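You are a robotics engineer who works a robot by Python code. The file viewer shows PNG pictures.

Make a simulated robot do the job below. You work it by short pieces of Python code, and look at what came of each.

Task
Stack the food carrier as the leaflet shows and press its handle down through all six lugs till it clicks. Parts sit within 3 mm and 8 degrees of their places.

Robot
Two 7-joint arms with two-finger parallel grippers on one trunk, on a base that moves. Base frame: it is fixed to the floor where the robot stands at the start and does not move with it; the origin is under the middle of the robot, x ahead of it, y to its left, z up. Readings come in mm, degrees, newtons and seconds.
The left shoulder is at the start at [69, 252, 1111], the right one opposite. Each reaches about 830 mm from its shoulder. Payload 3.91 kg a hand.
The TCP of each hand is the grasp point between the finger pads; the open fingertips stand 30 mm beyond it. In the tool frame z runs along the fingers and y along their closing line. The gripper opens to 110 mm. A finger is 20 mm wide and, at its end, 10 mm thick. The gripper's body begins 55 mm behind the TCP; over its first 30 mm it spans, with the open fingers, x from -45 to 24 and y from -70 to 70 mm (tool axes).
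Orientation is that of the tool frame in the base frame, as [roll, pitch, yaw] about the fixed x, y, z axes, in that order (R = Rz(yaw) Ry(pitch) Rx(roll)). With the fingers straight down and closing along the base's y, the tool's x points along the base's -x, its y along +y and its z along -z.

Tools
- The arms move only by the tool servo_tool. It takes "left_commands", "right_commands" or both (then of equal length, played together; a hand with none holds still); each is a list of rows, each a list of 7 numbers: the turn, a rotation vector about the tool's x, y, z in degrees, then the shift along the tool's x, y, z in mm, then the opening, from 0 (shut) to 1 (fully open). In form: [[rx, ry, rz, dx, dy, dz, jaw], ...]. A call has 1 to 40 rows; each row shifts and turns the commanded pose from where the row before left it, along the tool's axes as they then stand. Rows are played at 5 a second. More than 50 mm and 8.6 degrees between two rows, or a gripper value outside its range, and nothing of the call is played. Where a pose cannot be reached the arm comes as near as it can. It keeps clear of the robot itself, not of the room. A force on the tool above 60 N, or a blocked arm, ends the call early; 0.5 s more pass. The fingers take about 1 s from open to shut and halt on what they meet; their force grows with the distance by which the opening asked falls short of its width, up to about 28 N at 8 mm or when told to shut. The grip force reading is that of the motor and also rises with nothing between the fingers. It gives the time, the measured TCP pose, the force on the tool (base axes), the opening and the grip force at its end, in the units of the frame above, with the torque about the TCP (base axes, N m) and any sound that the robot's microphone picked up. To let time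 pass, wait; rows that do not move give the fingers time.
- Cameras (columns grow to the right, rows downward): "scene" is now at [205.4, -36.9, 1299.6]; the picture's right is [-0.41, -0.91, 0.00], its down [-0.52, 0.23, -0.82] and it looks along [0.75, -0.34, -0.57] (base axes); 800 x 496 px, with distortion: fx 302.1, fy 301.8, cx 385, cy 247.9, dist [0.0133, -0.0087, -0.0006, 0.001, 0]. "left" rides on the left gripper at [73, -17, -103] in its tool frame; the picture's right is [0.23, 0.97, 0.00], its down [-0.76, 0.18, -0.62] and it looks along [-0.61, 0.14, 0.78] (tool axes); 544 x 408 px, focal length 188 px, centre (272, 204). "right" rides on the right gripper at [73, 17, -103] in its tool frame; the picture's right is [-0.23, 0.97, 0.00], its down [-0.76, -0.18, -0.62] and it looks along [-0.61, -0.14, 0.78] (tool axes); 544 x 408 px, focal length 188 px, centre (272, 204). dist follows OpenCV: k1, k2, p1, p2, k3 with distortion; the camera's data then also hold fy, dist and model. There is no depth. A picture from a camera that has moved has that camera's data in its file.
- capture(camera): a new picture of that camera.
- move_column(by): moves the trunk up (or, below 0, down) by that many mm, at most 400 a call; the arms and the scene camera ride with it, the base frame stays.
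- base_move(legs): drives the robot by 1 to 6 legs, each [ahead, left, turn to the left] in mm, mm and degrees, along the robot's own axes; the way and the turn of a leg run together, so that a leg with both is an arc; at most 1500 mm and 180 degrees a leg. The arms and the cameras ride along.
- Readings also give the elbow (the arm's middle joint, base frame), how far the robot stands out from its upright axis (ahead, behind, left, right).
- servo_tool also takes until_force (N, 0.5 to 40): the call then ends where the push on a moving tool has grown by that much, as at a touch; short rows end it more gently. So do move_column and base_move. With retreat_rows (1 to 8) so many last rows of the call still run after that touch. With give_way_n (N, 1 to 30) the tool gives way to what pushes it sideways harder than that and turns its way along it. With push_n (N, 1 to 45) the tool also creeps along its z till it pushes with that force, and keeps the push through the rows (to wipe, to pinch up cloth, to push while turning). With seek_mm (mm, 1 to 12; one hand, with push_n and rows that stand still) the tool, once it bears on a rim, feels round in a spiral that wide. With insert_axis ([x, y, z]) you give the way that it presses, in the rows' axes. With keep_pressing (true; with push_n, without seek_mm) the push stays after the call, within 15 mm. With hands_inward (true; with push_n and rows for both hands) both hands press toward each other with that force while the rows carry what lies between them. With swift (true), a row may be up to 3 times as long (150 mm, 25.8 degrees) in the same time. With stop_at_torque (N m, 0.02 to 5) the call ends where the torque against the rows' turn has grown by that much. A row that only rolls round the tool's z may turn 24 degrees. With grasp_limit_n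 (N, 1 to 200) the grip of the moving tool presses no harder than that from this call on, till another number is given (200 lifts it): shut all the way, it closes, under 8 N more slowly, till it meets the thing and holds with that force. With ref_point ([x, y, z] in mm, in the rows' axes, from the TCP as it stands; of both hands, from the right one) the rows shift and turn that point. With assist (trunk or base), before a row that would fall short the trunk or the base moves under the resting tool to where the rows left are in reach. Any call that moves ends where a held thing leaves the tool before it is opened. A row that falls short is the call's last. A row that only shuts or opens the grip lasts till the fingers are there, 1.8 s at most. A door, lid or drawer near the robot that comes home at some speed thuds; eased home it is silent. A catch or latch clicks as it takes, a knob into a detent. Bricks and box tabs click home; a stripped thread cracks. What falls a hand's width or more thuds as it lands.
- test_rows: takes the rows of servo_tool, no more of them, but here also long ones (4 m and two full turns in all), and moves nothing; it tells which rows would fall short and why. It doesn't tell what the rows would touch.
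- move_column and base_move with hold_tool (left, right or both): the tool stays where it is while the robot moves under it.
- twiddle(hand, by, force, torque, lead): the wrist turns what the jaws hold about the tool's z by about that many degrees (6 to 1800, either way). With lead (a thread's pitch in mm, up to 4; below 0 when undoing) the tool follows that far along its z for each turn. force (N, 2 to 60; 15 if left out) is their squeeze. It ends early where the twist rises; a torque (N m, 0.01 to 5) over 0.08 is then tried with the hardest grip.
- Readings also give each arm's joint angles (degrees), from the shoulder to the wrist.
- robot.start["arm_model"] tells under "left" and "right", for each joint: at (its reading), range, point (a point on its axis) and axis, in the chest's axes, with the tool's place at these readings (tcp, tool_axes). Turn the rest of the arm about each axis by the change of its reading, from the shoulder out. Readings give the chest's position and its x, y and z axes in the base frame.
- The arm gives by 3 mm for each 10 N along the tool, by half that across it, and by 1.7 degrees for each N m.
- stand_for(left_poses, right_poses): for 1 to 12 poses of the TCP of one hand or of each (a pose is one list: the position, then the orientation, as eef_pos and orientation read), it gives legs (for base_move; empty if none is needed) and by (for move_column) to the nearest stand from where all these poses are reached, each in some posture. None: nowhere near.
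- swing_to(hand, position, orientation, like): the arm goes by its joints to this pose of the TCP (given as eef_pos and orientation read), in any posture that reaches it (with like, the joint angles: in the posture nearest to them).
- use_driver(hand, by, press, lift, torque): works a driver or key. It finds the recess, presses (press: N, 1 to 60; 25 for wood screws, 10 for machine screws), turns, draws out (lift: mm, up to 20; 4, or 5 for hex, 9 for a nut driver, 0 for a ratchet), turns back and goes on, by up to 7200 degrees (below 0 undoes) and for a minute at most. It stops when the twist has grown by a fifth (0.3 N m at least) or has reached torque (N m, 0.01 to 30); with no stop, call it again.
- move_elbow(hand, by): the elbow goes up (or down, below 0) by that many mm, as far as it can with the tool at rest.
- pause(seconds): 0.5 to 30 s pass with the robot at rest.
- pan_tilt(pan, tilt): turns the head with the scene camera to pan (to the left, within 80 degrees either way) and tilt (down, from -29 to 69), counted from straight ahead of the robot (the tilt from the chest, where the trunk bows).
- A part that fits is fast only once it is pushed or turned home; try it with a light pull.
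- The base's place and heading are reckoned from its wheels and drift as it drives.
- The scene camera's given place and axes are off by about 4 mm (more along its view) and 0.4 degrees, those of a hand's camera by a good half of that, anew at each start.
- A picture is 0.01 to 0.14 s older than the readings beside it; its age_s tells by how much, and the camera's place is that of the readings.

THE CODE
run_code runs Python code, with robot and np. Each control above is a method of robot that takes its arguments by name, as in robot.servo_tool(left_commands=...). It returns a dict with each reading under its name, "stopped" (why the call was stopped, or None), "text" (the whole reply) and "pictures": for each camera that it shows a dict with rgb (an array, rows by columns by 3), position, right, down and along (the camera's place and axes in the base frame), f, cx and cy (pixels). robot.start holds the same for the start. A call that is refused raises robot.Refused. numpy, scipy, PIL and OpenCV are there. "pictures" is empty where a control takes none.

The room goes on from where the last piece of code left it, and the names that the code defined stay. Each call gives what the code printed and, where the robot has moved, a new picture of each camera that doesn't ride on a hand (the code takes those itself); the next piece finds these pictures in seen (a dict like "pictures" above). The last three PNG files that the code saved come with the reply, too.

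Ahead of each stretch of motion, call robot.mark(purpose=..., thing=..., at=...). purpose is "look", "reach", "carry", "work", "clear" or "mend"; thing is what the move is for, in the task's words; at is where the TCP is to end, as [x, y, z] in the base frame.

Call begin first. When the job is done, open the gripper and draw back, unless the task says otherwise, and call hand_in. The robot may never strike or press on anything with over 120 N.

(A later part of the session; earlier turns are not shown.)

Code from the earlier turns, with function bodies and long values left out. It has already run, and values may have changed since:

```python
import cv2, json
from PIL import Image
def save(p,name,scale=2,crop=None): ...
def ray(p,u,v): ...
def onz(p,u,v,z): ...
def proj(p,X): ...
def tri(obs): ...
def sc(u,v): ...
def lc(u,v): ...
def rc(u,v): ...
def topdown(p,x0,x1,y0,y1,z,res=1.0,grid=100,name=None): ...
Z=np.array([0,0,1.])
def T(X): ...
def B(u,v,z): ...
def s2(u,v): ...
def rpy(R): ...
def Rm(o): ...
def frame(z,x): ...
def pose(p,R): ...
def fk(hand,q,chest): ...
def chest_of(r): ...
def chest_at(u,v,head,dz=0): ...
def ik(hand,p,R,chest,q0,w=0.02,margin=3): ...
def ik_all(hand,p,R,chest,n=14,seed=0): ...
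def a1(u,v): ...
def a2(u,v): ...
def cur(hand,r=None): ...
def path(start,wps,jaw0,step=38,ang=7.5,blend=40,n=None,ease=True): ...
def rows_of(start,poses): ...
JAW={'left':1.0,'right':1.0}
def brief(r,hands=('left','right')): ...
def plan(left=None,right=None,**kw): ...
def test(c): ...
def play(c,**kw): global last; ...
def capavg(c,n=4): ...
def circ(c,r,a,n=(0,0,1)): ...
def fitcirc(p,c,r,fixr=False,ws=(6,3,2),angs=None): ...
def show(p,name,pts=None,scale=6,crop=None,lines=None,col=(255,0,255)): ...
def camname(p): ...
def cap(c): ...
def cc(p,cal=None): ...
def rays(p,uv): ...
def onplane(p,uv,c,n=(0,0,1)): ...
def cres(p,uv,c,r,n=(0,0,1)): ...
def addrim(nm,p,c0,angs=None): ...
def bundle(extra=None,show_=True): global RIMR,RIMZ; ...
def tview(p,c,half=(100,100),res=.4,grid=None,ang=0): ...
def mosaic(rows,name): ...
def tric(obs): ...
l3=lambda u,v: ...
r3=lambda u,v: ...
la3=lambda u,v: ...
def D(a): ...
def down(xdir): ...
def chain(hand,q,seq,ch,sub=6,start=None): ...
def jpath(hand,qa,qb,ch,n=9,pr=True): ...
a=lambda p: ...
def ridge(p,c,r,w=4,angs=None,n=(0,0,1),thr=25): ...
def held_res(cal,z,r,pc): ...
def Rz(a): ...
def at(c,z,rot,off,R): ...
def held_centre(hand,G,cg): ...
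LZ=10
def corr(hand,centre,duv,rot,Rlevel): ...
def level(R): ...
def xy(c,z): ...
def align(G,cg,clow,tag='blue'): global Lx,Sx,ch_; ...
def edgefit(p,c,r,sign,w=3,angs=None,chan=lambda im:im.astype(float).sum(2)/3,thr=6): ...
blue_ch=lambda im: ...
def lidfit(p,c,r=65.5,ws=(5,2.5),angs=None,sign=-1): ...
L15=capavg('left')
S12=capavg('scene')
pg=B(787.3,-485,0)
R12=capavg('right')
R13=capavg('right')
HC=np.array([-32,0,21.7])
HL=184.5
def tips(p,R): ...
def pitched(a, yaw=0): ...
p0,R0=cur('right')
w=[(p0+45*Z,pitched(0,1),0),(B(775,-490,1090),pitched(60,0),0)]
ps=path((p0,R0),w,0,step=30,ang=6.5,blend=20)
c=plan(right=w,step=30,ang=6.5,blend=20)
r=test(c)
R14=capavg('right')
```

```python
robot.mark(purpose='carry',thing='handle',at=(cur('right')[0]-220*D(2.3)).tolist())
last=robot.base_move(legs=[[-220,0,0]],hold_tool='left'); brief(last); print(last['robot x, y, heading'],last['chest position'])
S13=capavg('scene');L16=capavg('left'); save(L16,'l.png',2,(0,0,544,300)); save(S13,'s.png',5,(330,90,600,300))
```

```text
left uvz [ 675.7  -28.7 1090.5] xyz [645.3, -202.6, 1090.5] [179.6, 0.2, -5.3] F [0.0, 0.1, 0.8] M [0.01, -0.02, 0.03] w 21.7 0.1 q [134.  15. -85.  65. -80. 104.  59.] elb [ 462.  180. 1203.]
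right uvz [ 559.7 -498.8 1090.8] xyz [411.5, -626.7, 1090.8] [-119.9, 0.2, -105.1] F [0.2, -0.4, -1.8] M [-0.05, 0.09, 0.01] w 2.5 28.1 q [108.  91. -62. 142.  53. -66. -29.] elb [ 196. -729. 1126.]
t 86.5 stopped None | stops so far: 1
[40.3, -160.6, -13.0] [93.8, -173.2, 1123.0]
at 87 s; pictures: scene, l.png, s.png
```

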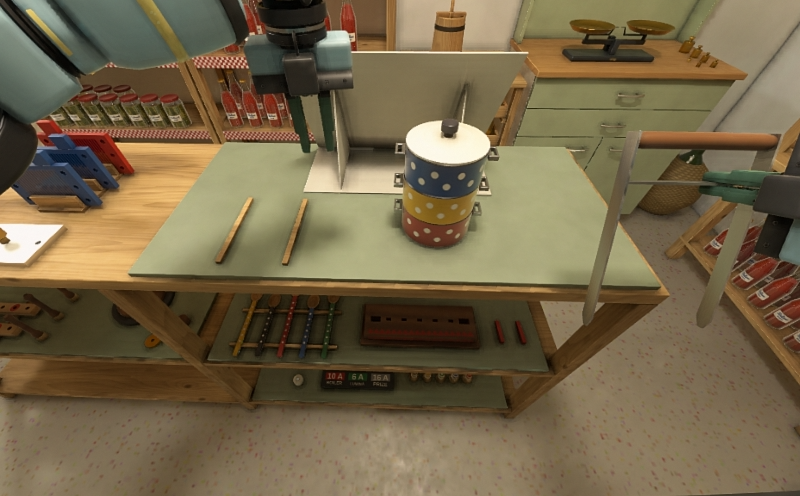

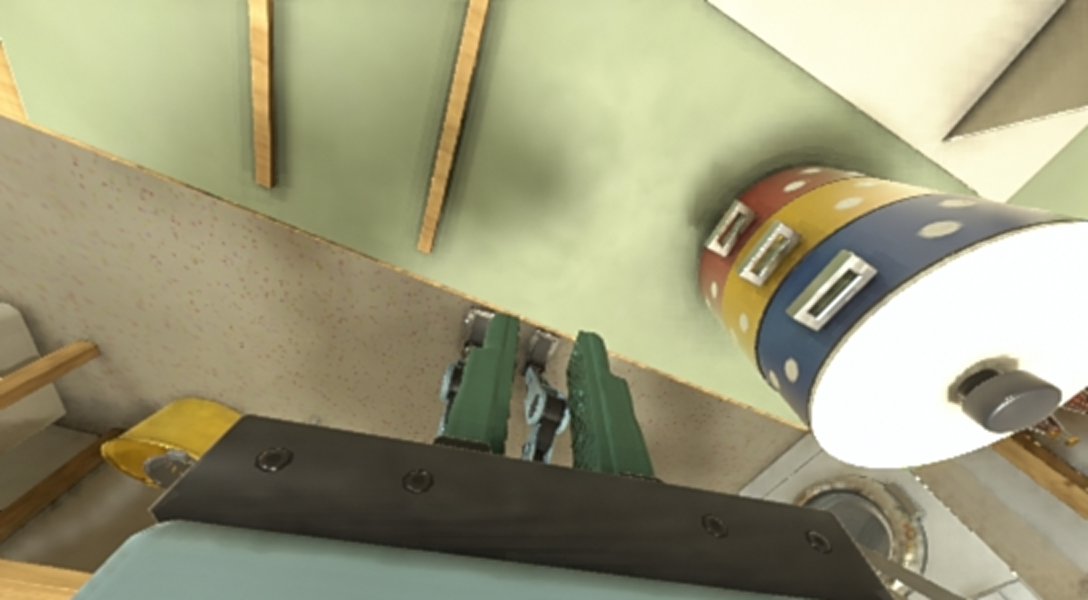

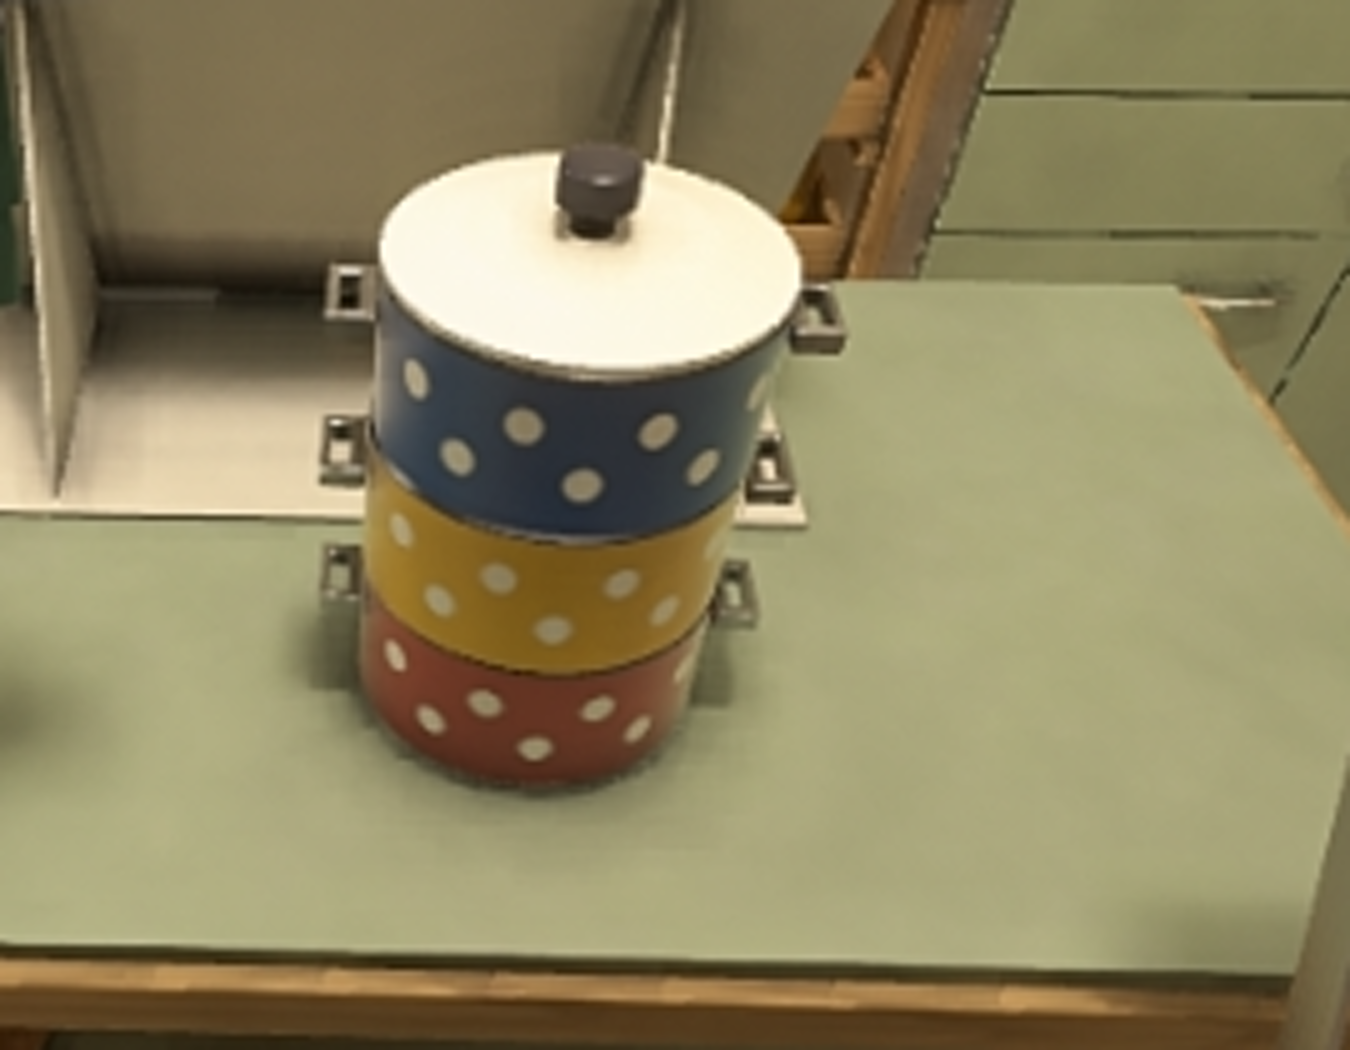

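```python
for nm,p,angs in [('L15',L15,np.arange(50,190,4.)),('L16',L16,np.arange(50,190,4.)),('S12',S12,np.arange(0,360,5.)),('S13',S13,np.arange(0,360,5.))]:
    c_,r_,n_,e_=lidfit(p,B(730,-221.3,1044.1),65.4,angs=angs); print(nm,T(c_),r_,n_,e_)
cS=B(730,-221.3,0)
mosaic([[tview(p,xy(cS,z)+75*D(87.2)-LZ*Z,(24,16),.1,grid=5,ang=-2.8) for p,z in [(L15,1039.1),(L16,1039.1),(L16,981.1),(L16,923.1),(S13,1039.1)]]],'t.png')
```

```text
L15 [ 731.6  -220.41 1044.1 ] 66.54261165741093 35 0.21693331846995453
L16 [ 731.51 -220.5  1044.1 ] 66.40937424911543 35 0.21206817358774493
S12 [ 730.13 -221.15 1044.1 ] 65.19312601032064 72 0.10165159500368572
S13 [ 729.58 -220.31 1044.1 ] 65.10432067753327 70 0.10922236446628159
at 87 s; pictures: t.png
```

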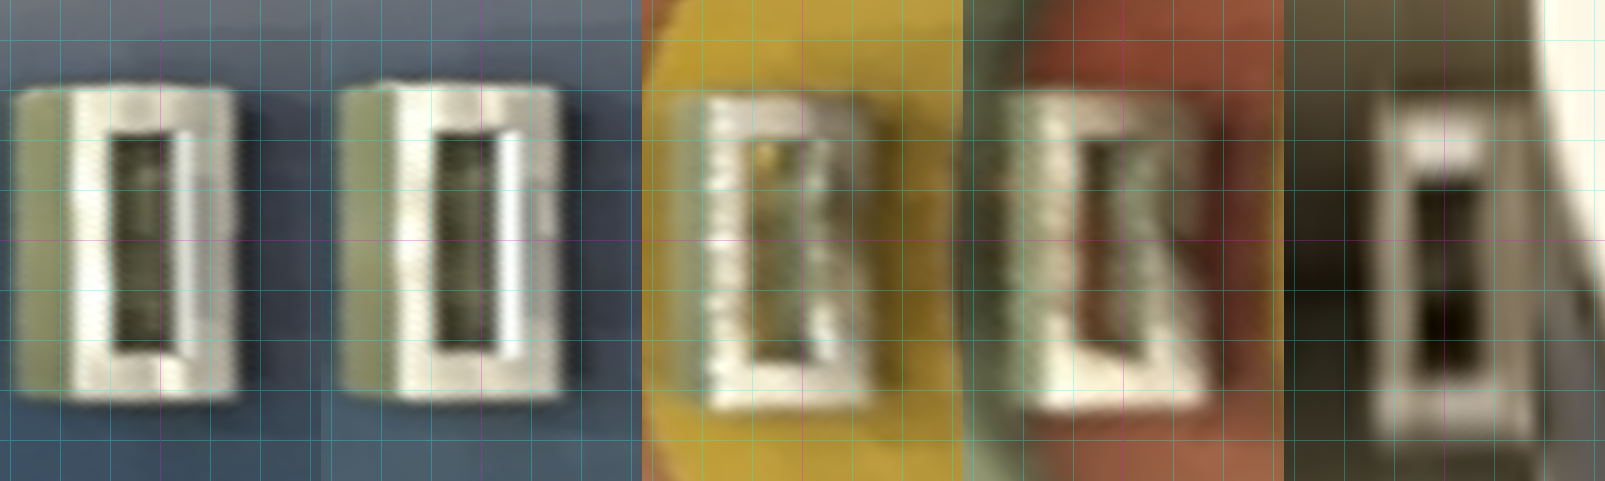

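```python
Rup=pitched(90,-2.8); cS=B(730,-221,0)
def hp(c,ztip,R=None):
    R=Rup if R is None else R
    return (xy(c,ztip+HL)-R@HC,R,0)
w=[hp(B(640,-370,0),1072),hp(B(690,-275,0),1072),hp(cS,1062),hp(cS,1043)]
ps=path(cur('right'),w,0,step=30,ang=6,blend=40)
for p,R,j in ps:
    t=tips(p,R)[0]; print(T(t).round(),round(np.linalg.norm((t-cS)[:2])),end='; ')
c=plan(right=w,step=30,ang=6,blend=40)
r=test({'right_commands':c['right_commands']+[[0,0,0,0,32,0,0]]*5}); assert 'every row' in r['text']
robot.mark(purpose='carry',thing='handle',at=w[-1][0].tolist())
play(c); print(T(w[-1][0]),[T(t) for t in tips(*cur('right'))])
Sx=capavg('scene');Lx=capavg('left');Rx=capavg('right'); save(Lx,'l.png',5,(340,60,544,280)); save(Sx,'s.png',7,(370,70,540,220)); save(Rx,'r.png',2,(0,0,544,408))
```

```text
[ 499. -384.  931.] 283; [ 521. -370.  950.] 257; [ 543. -356.  970.] 230; [ 566. -342.  991.] 204; [ 589. -328. 1014.] 177; [ 612. -315. 1037.] 151; [ 636. -299. 1058.] 122; [ 652. -279. 1069.] 97; [ 665. -254. 1072.] 73; [ 679. -229. 1072.] 52; [ 693. -205. 1071.] 41; [ 709. -180. 1068.] 46; [ 724. -160. 1063.] 62; [ 734. -147. 1053.] 74; [ 734. -147. 1043.] 74; 20 rows: every row is in reach
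right uvz [ 705.3 -252.7 1227.1] xyz [615.9, -426.6, 1227.1] [-89.9, 0.0, -107.7] F [-0.2, -0.1, -1.7] M [-0.06, 0.05, 0.0] w 2.5 28.3 q [120.  31. -70. 114.   9. -89. -18.] elb [ 463. -532. 1127.]
t 89.9 stopped None | right joints allow a turn about the tool's z of: [210.0, -200.0] / stops so far: 1
[ 706.76 -251.9  1227.5 ] [array([ 732.33, -147.51, 1042.64]), array([ 725.33, -295.95, 1042.64])]
at 90 s; pictures: scene, l.png, s.png, r.png
```

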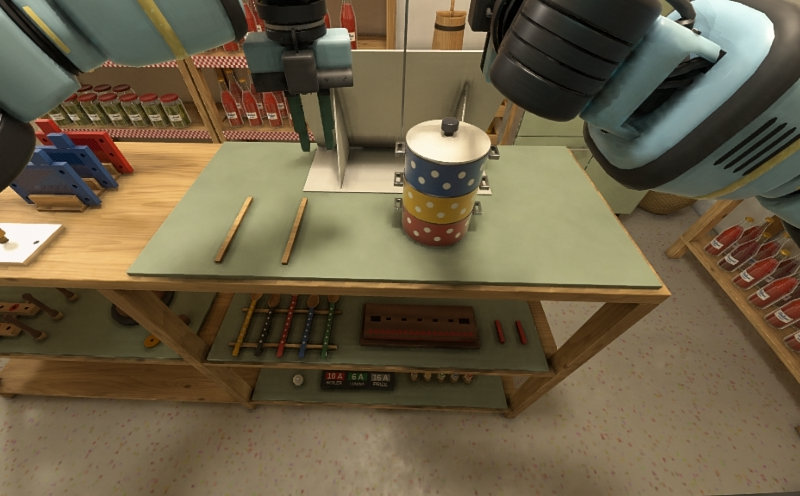

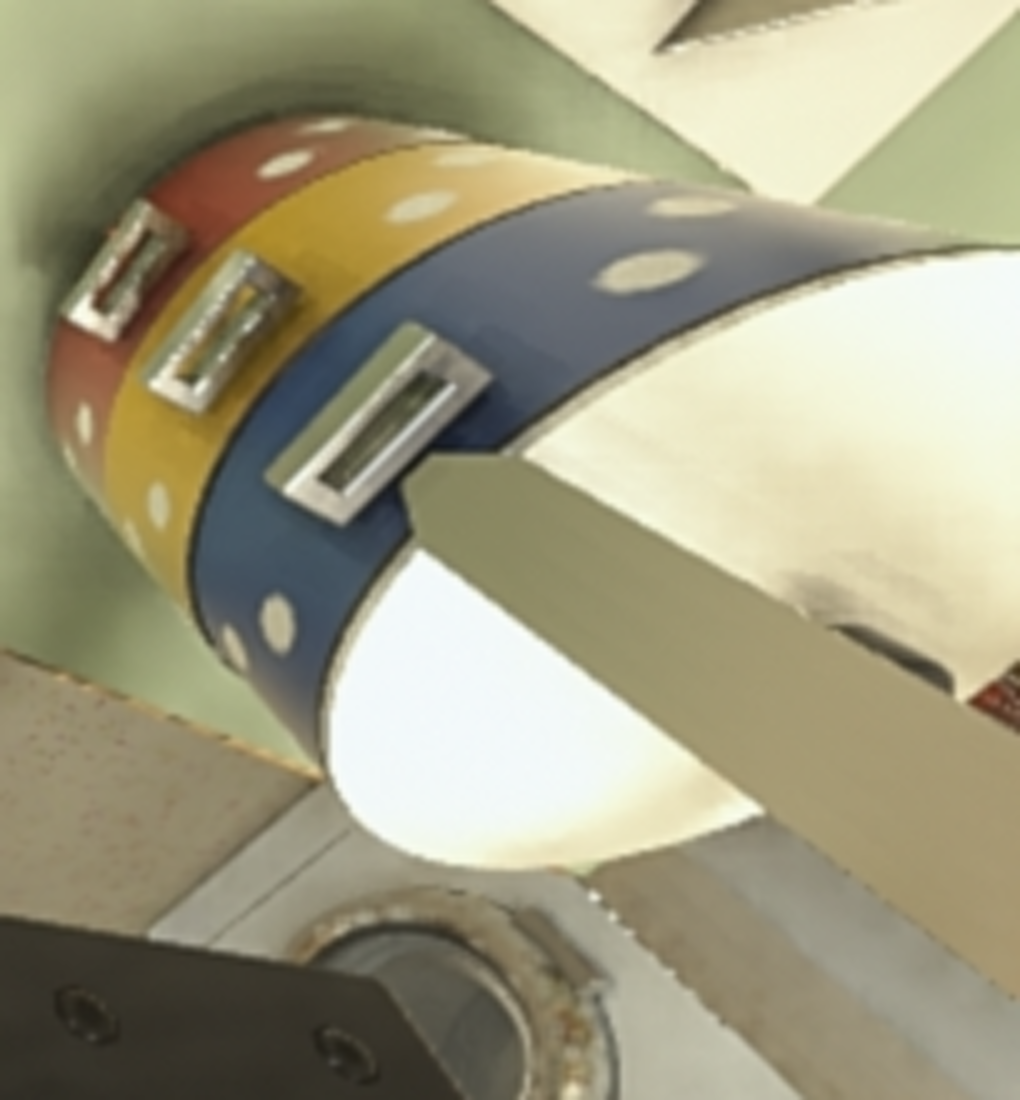

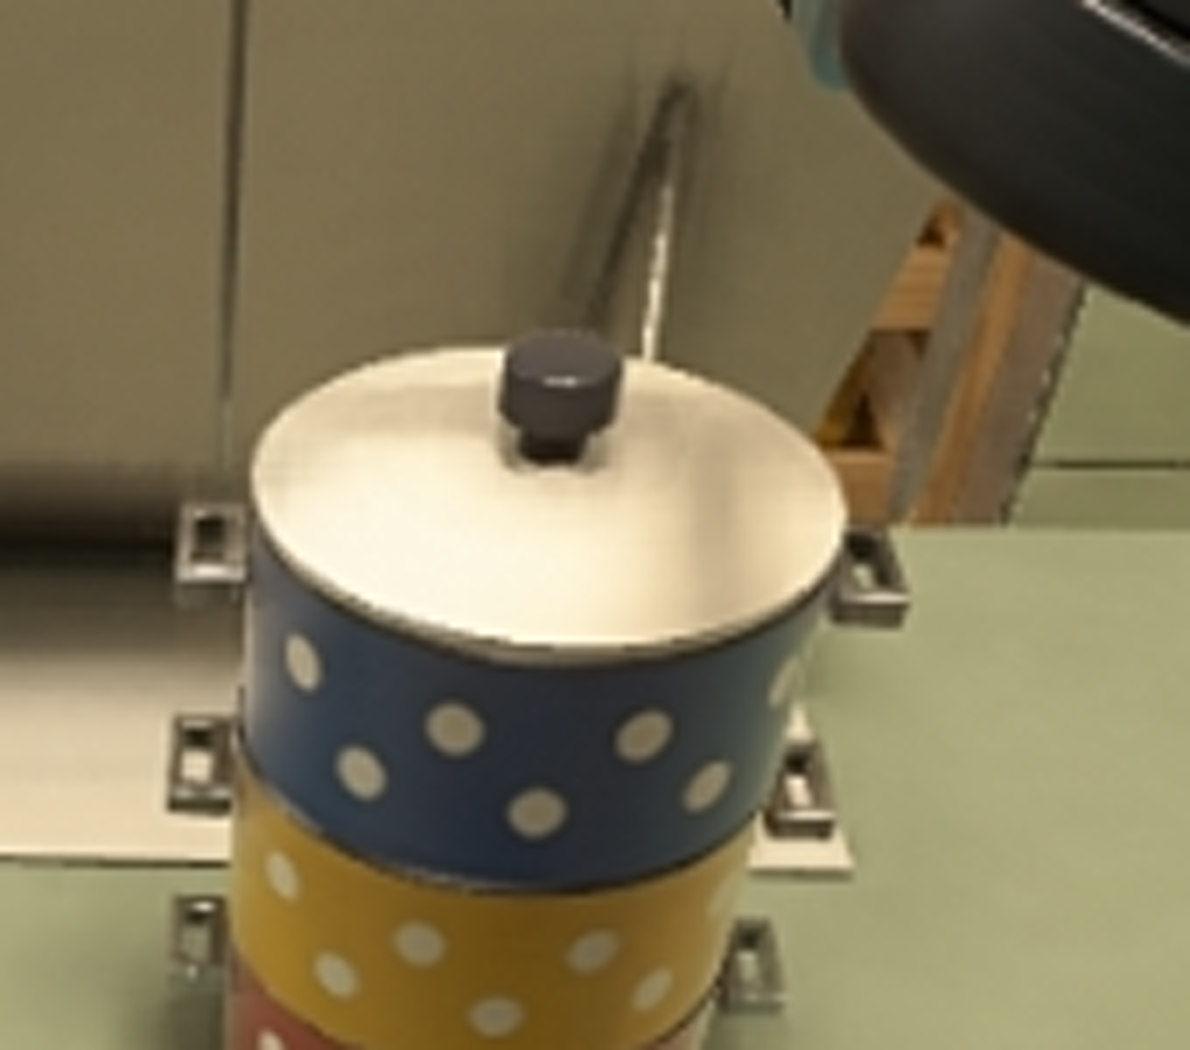

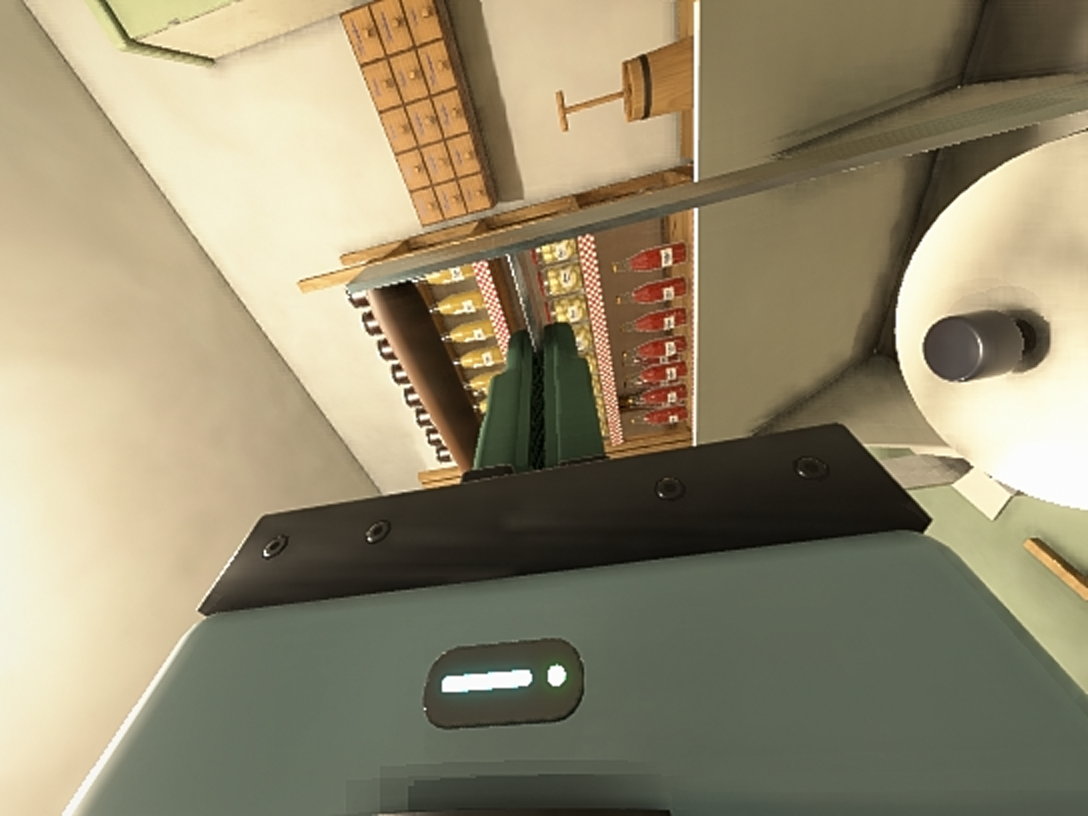

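```python
def pview(p,c,e_right,e_up,half,res,grid=None):
    ys=np.arange(half[1],-half[1]-1e-6,-res); xs=np.arange(-half[0],half[0]+1e-6,res)
    Y,X=np.meshgrid(ys,xs,indexing='ij'); pts=np.array(c)+X.reshape(-1,1)*e_right+Y.reshape(-1,1)*e_up
    uv=proj(cc(p),pts).astype(np.float32)
    im=np.ascontiguousarray(cv2.remap(p['rgb'],uv[:,0].reshape(X.shape),uv[:,1].reshape(X.shape),cv2.INTER_CUBIC))
    if grid:
        ov=im.copy()
        for k in np.arange(-(half[1]//grid)*grid,half[1]+1,grid): r=int(round((half[1]-k)/res)); cv2.line(ov,(0,r),(im.shape[1],r),(255,0,255) if k==0 else (0,255,255),1)
        for k in np.arange(-(half[0]//grid)*grid,half[0]+1,grid): r=int(round((half[0]+k)/res)); cv2.line(ov,(r,0),(r,im.shape[0]),(255,0,255) if k==0 else (0,255,255),1)
        im=cv2.addWeighted(im,.7,ov,.3,0)
    return im
AX=D(87.2); DD=D(-2.8)
def legviews(Sx,Lx,zc=1029,h=125,res=.22,name='t.png'):
    ims=[pview(Sx,xy(cS,zc)+75*AX,-AX,Z,(22,h),res,10),pview(Sx,xy(cS,zc)-75*AX,-AX,Z,(22,h),res,10),pview(Lx,xy(cS,zc)+75.5*AX,-DD,Z,(32,h),res,10)]
    mosaic([ims],name)
Sx=capavg('scene',8)
legviews(Sx,Lx)
legviews(Sx,Lx,1040,35,.08,'t2.png')
```

```text
at 90 s; pictures: t.png, t2.png
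```

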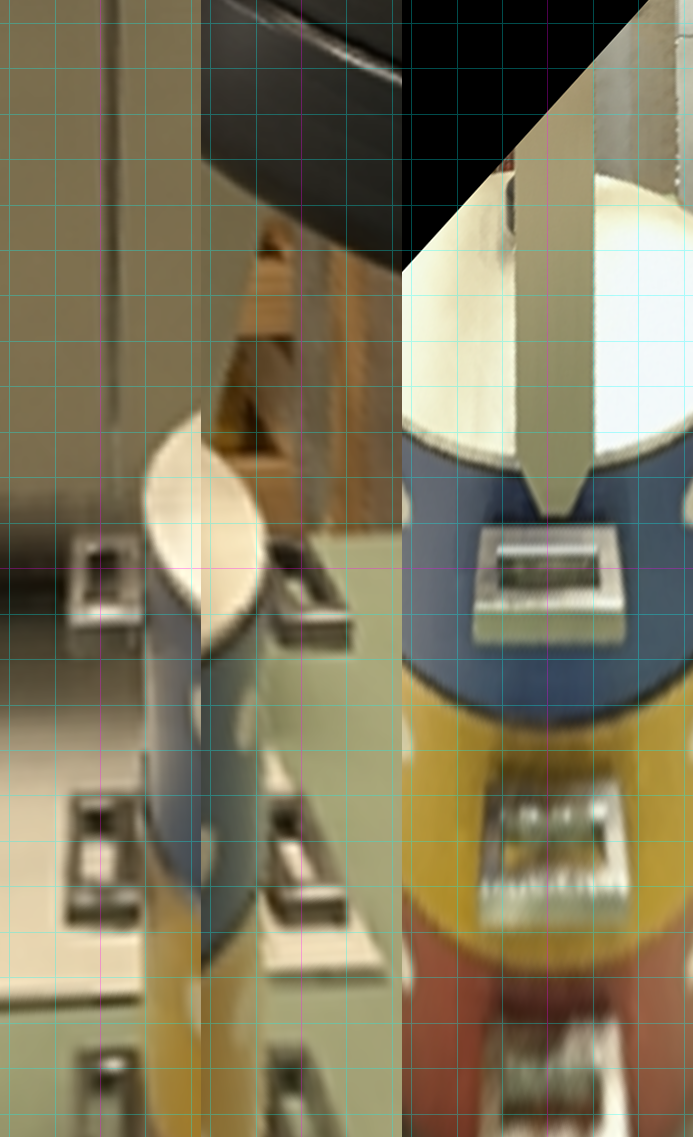

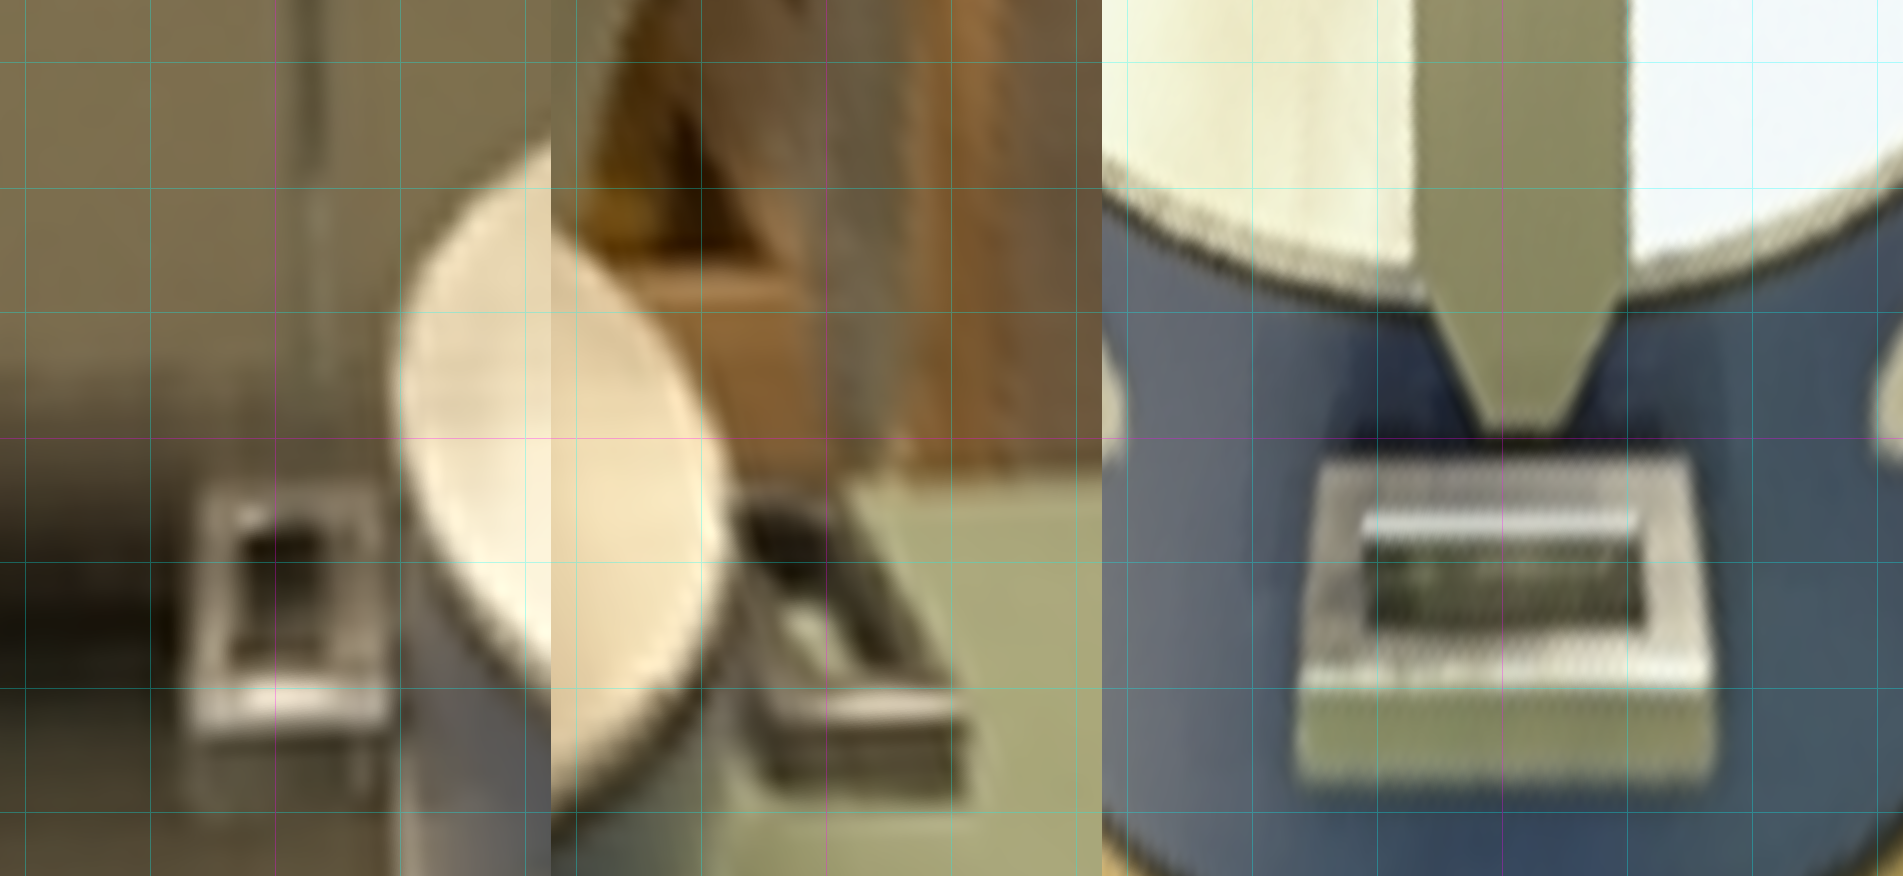

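```python
def rel(hand,dws,jaw=None):
    R=cur(hand)[1]; return {hand+'_commands':[[0,0,0]+[float(a) for a in R.T@d]+[JAW[hand] if jaw is None else jaw] for d in dws]}
robot.mark(purpose='work',thing='handle',at=(cur('right')[0]+3.3*AX-150*Z).tolist())
play(rel('right',[2.3*AX+.5*DD-2*Z,1.0*AX+.3*DD-3*Z]))
Sx=capavg('scene',6);Lx=capavg('left')
legviews(Sx,Lx,1040,45,.08,'t2.png')
```

```text
right uvz [ 706.  -248.5 1222. ] xyz [617.6, -422.8, 1222.0] [-90.0, 0.0, -107.8] F [-0.3, -0.6, -2.3] M [-0.05, 0.07, -0.02] w 2.5 28.0 q [119.  30. -70. 114.   9. -89. -18.] elb [ 471. -529. 1124.]
t 90.5 stopped None | right joints allow a turn about the tool's z of: [210.0, -200.0] / stops so far: 1
at 91 s; pictures: scene, t2.png
```

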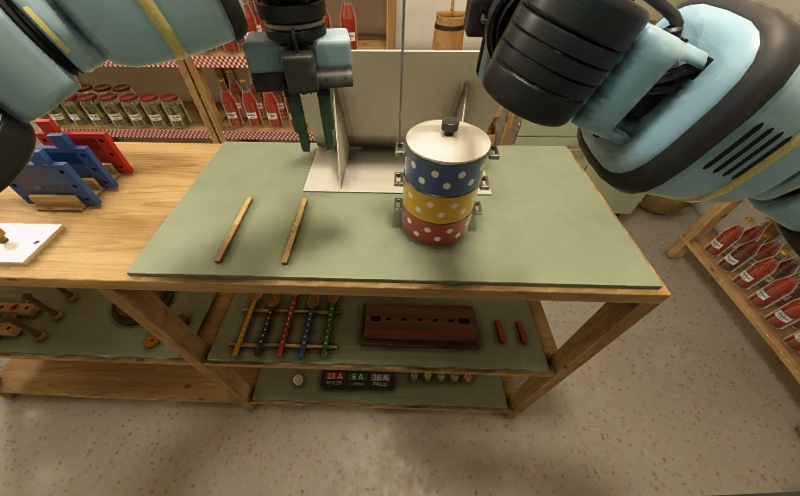

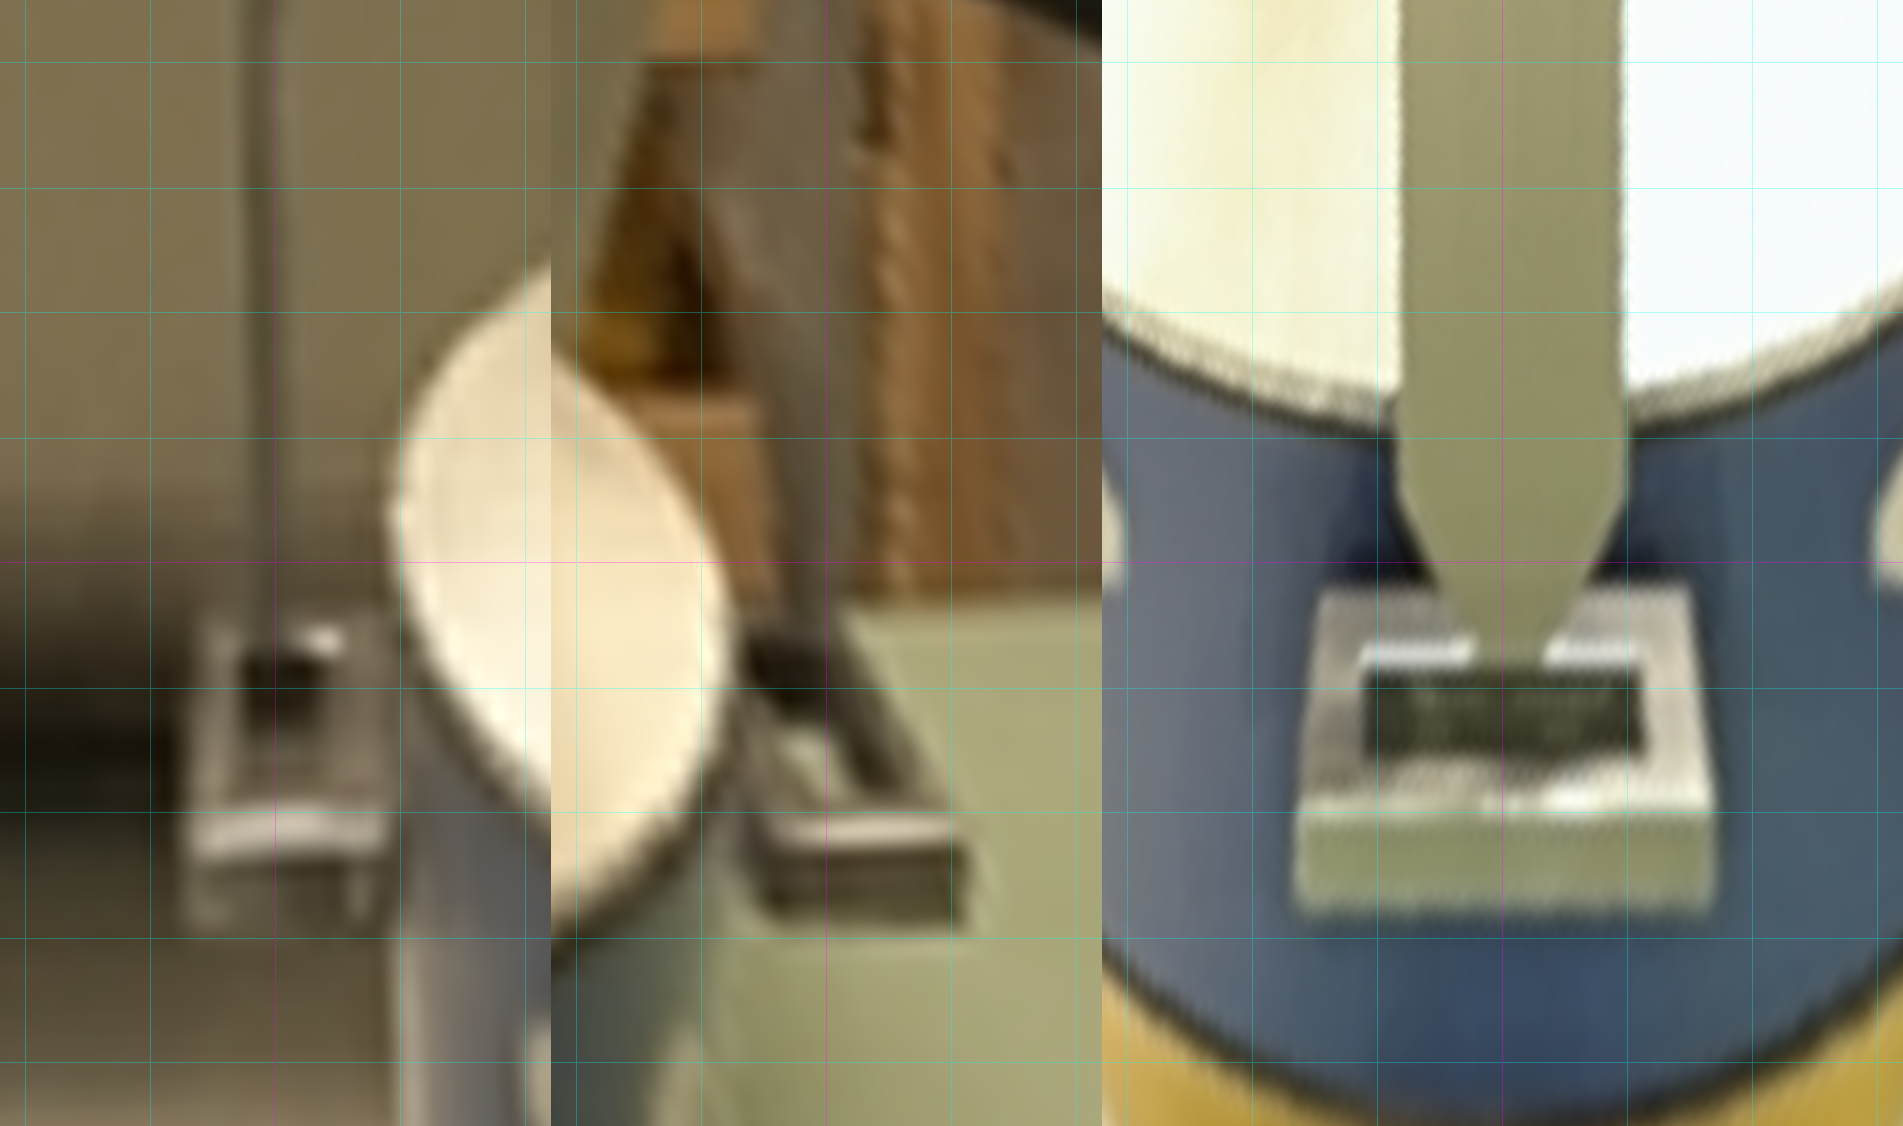

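```python
play(rel('right',[-.4*AX-3*Z]+[-13*Z]*4),until_force=4)
Sx=capavg('scene',4);Lx=capavg('left')
legviews(Sx,Lx,985,75,.12,'t2.png')
```

```text
right uvz [ 706.1 -248.5 1167.1] xyz [617.7, -422.8, 1167.1] [-89.9, 0.0, -107.7] F [0.1, -0.4, -2.1] M [-0.05, 0.0, 0.02] w 2.5 28.1 q [114.  32. -75. 116.   2. -89. -13.] elb [ 465. -536. 1094.]
t 93.3 stopped None | right joints allow a turn about the tool's z of: [210.0, -210.0] / stops so far: 1
at 93 s; pictures: scene, t2.png
```

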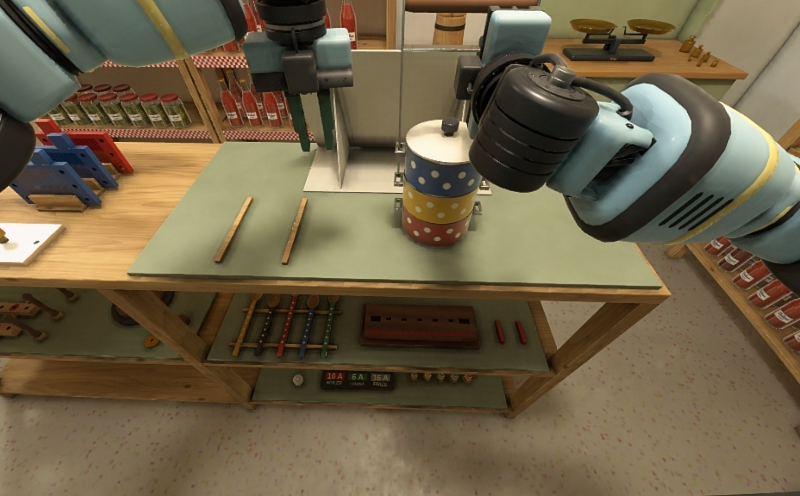

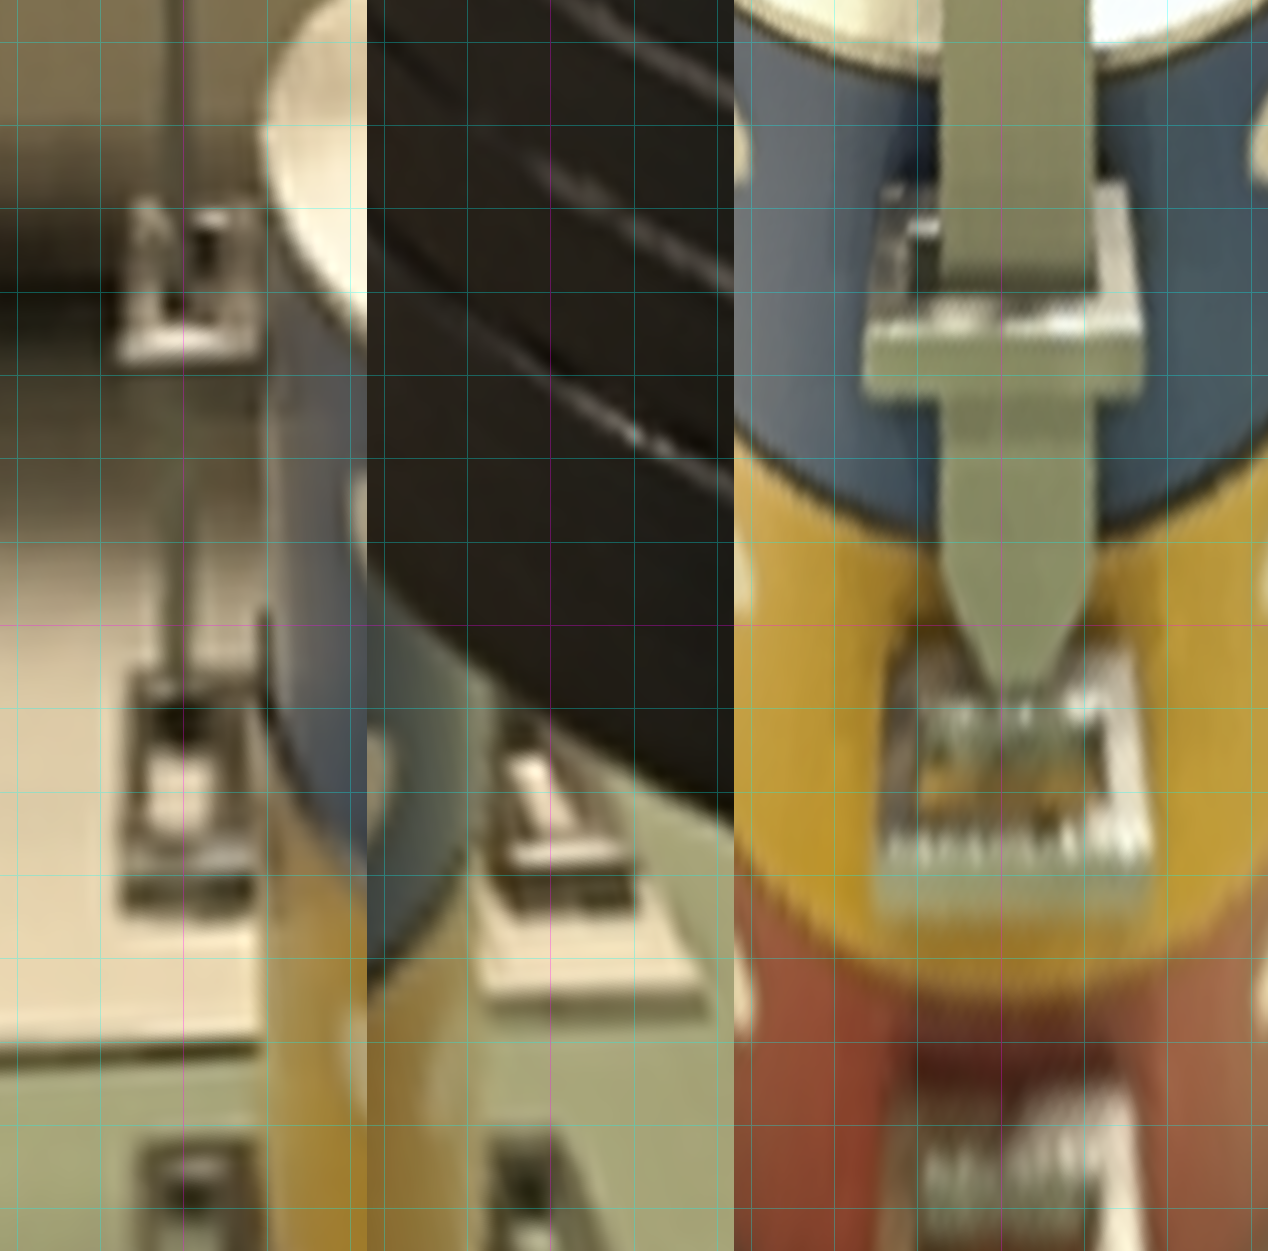

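```python
play(rel('right',[-.6*AX+.9*DD-4*Z]+[-13.5*Z]*4),until_force=4)
Sx=capavg('scene',4);Lx=capavg('left')
legviews(Sx,Lx,965,85,.13,'t2.png')
```

```text
right uvz [ 708.3 -249.2 1108.2] xyz [619.7, -424.0, 1108.2] [-90.0, 0.0, -107.8] F [-0.3, -0.3, -2.2] M [-0.05, 0.07, 0.01] w 2.5 27.8 q [108.  33. -79. 117.  -5. -87.  -9.] elb [ 460. -540. 1065.]
t 96.0 stopped None | right joints allow a turn about the tool's z of: [220.0, -220.0] / stops so far: 1
at 96 s; pictures: scene, t2.png
```

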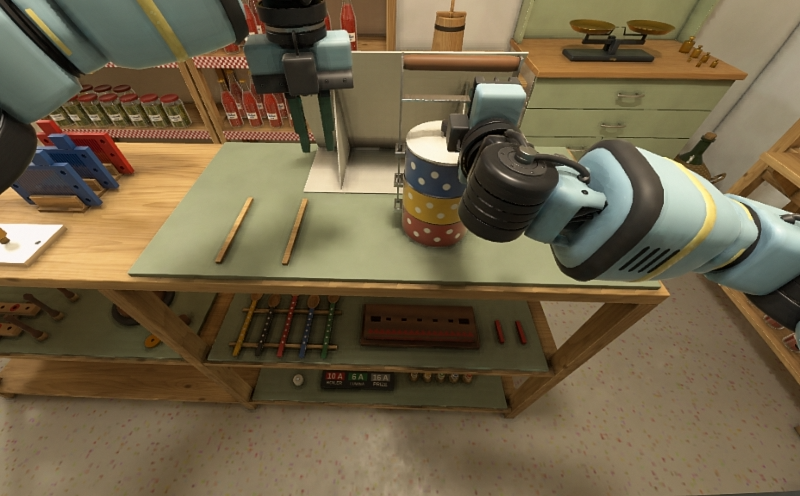

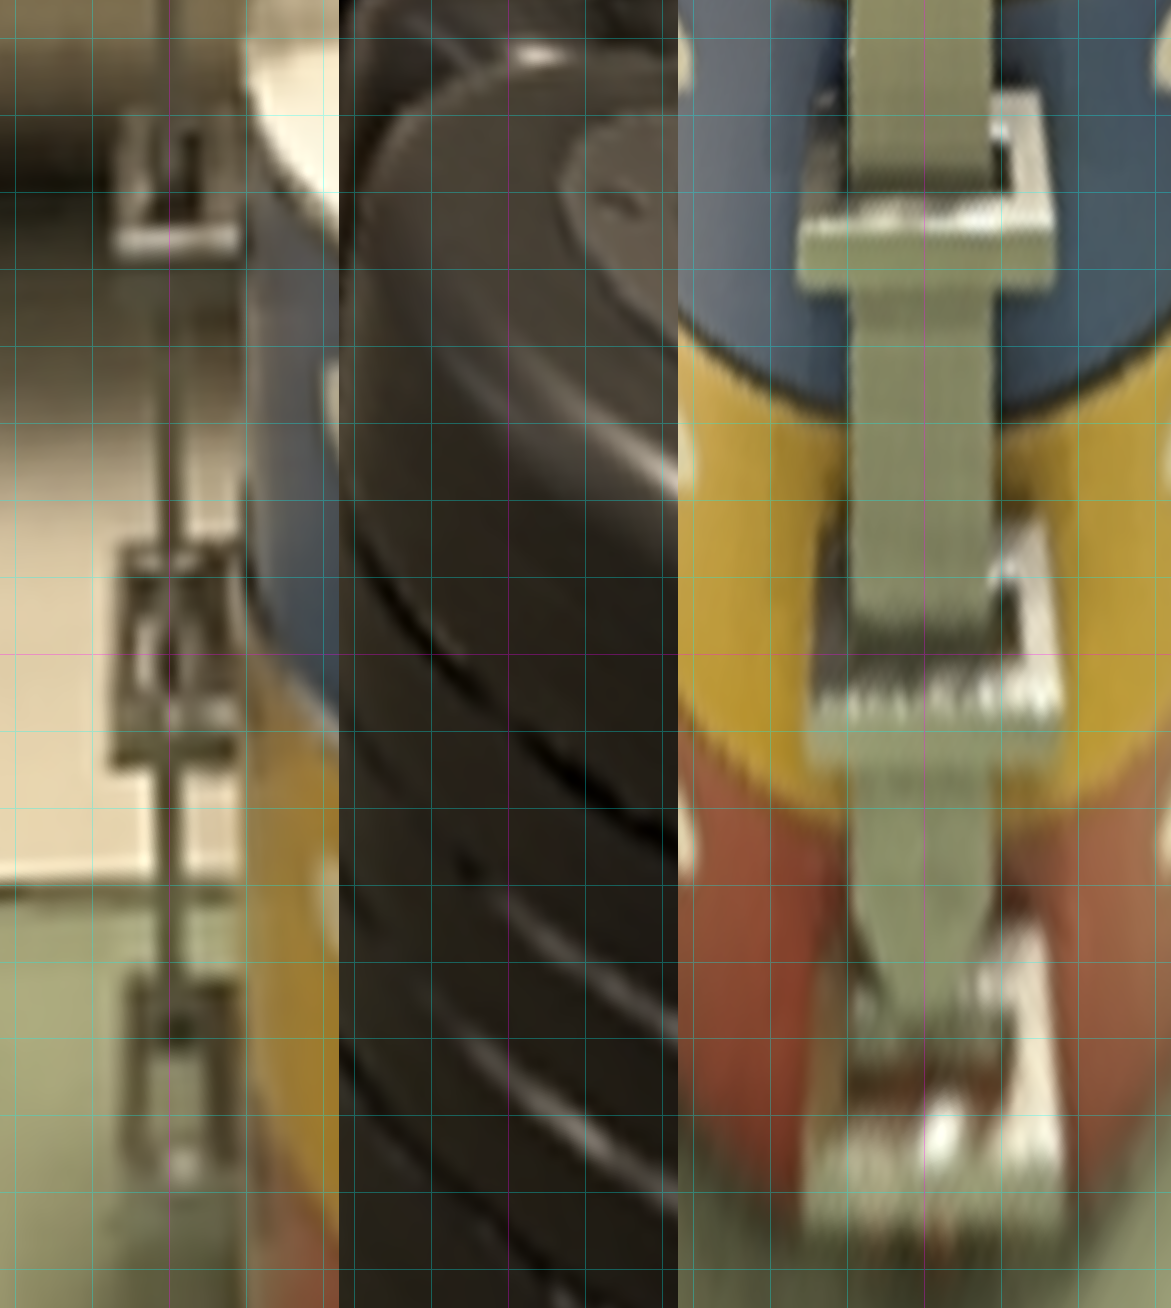

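```python
play(rel('right',[-.3*AX-.7*DD-4*Z]+[-4*Z]*3+[-2*Z]*8),until_force=5)
Sx=capavg('scene',4);Lx=capavg('left');Rx=capavg('right')
legviews(Sx,Lx,985,125,.2,'t2.png'); save(Rx,'r.png',4,(160,80,440,280)); save(Lx,'l.png',5,(340,60,544,280))
```

```text
right uvz [ 708.1 -250.  1078. ] xyz [619.3, -424.8, 1078.0] [-90.0, 0.1, -107.7] F [0.0, 0.4, -1.4] M [0.02, 0.02, 0.0] w 2.5 28.1 q [105.  33. -80. 116.  -9. -86.  -7.] elb [ 456. -542. 1050.]
t 98.8 stopped None | right joints allow a turn about the tool's z of: [230.0, -220.0] / stops so far: 1
at 99 s; pictures: scene, t2.png, r.png, l.png
```

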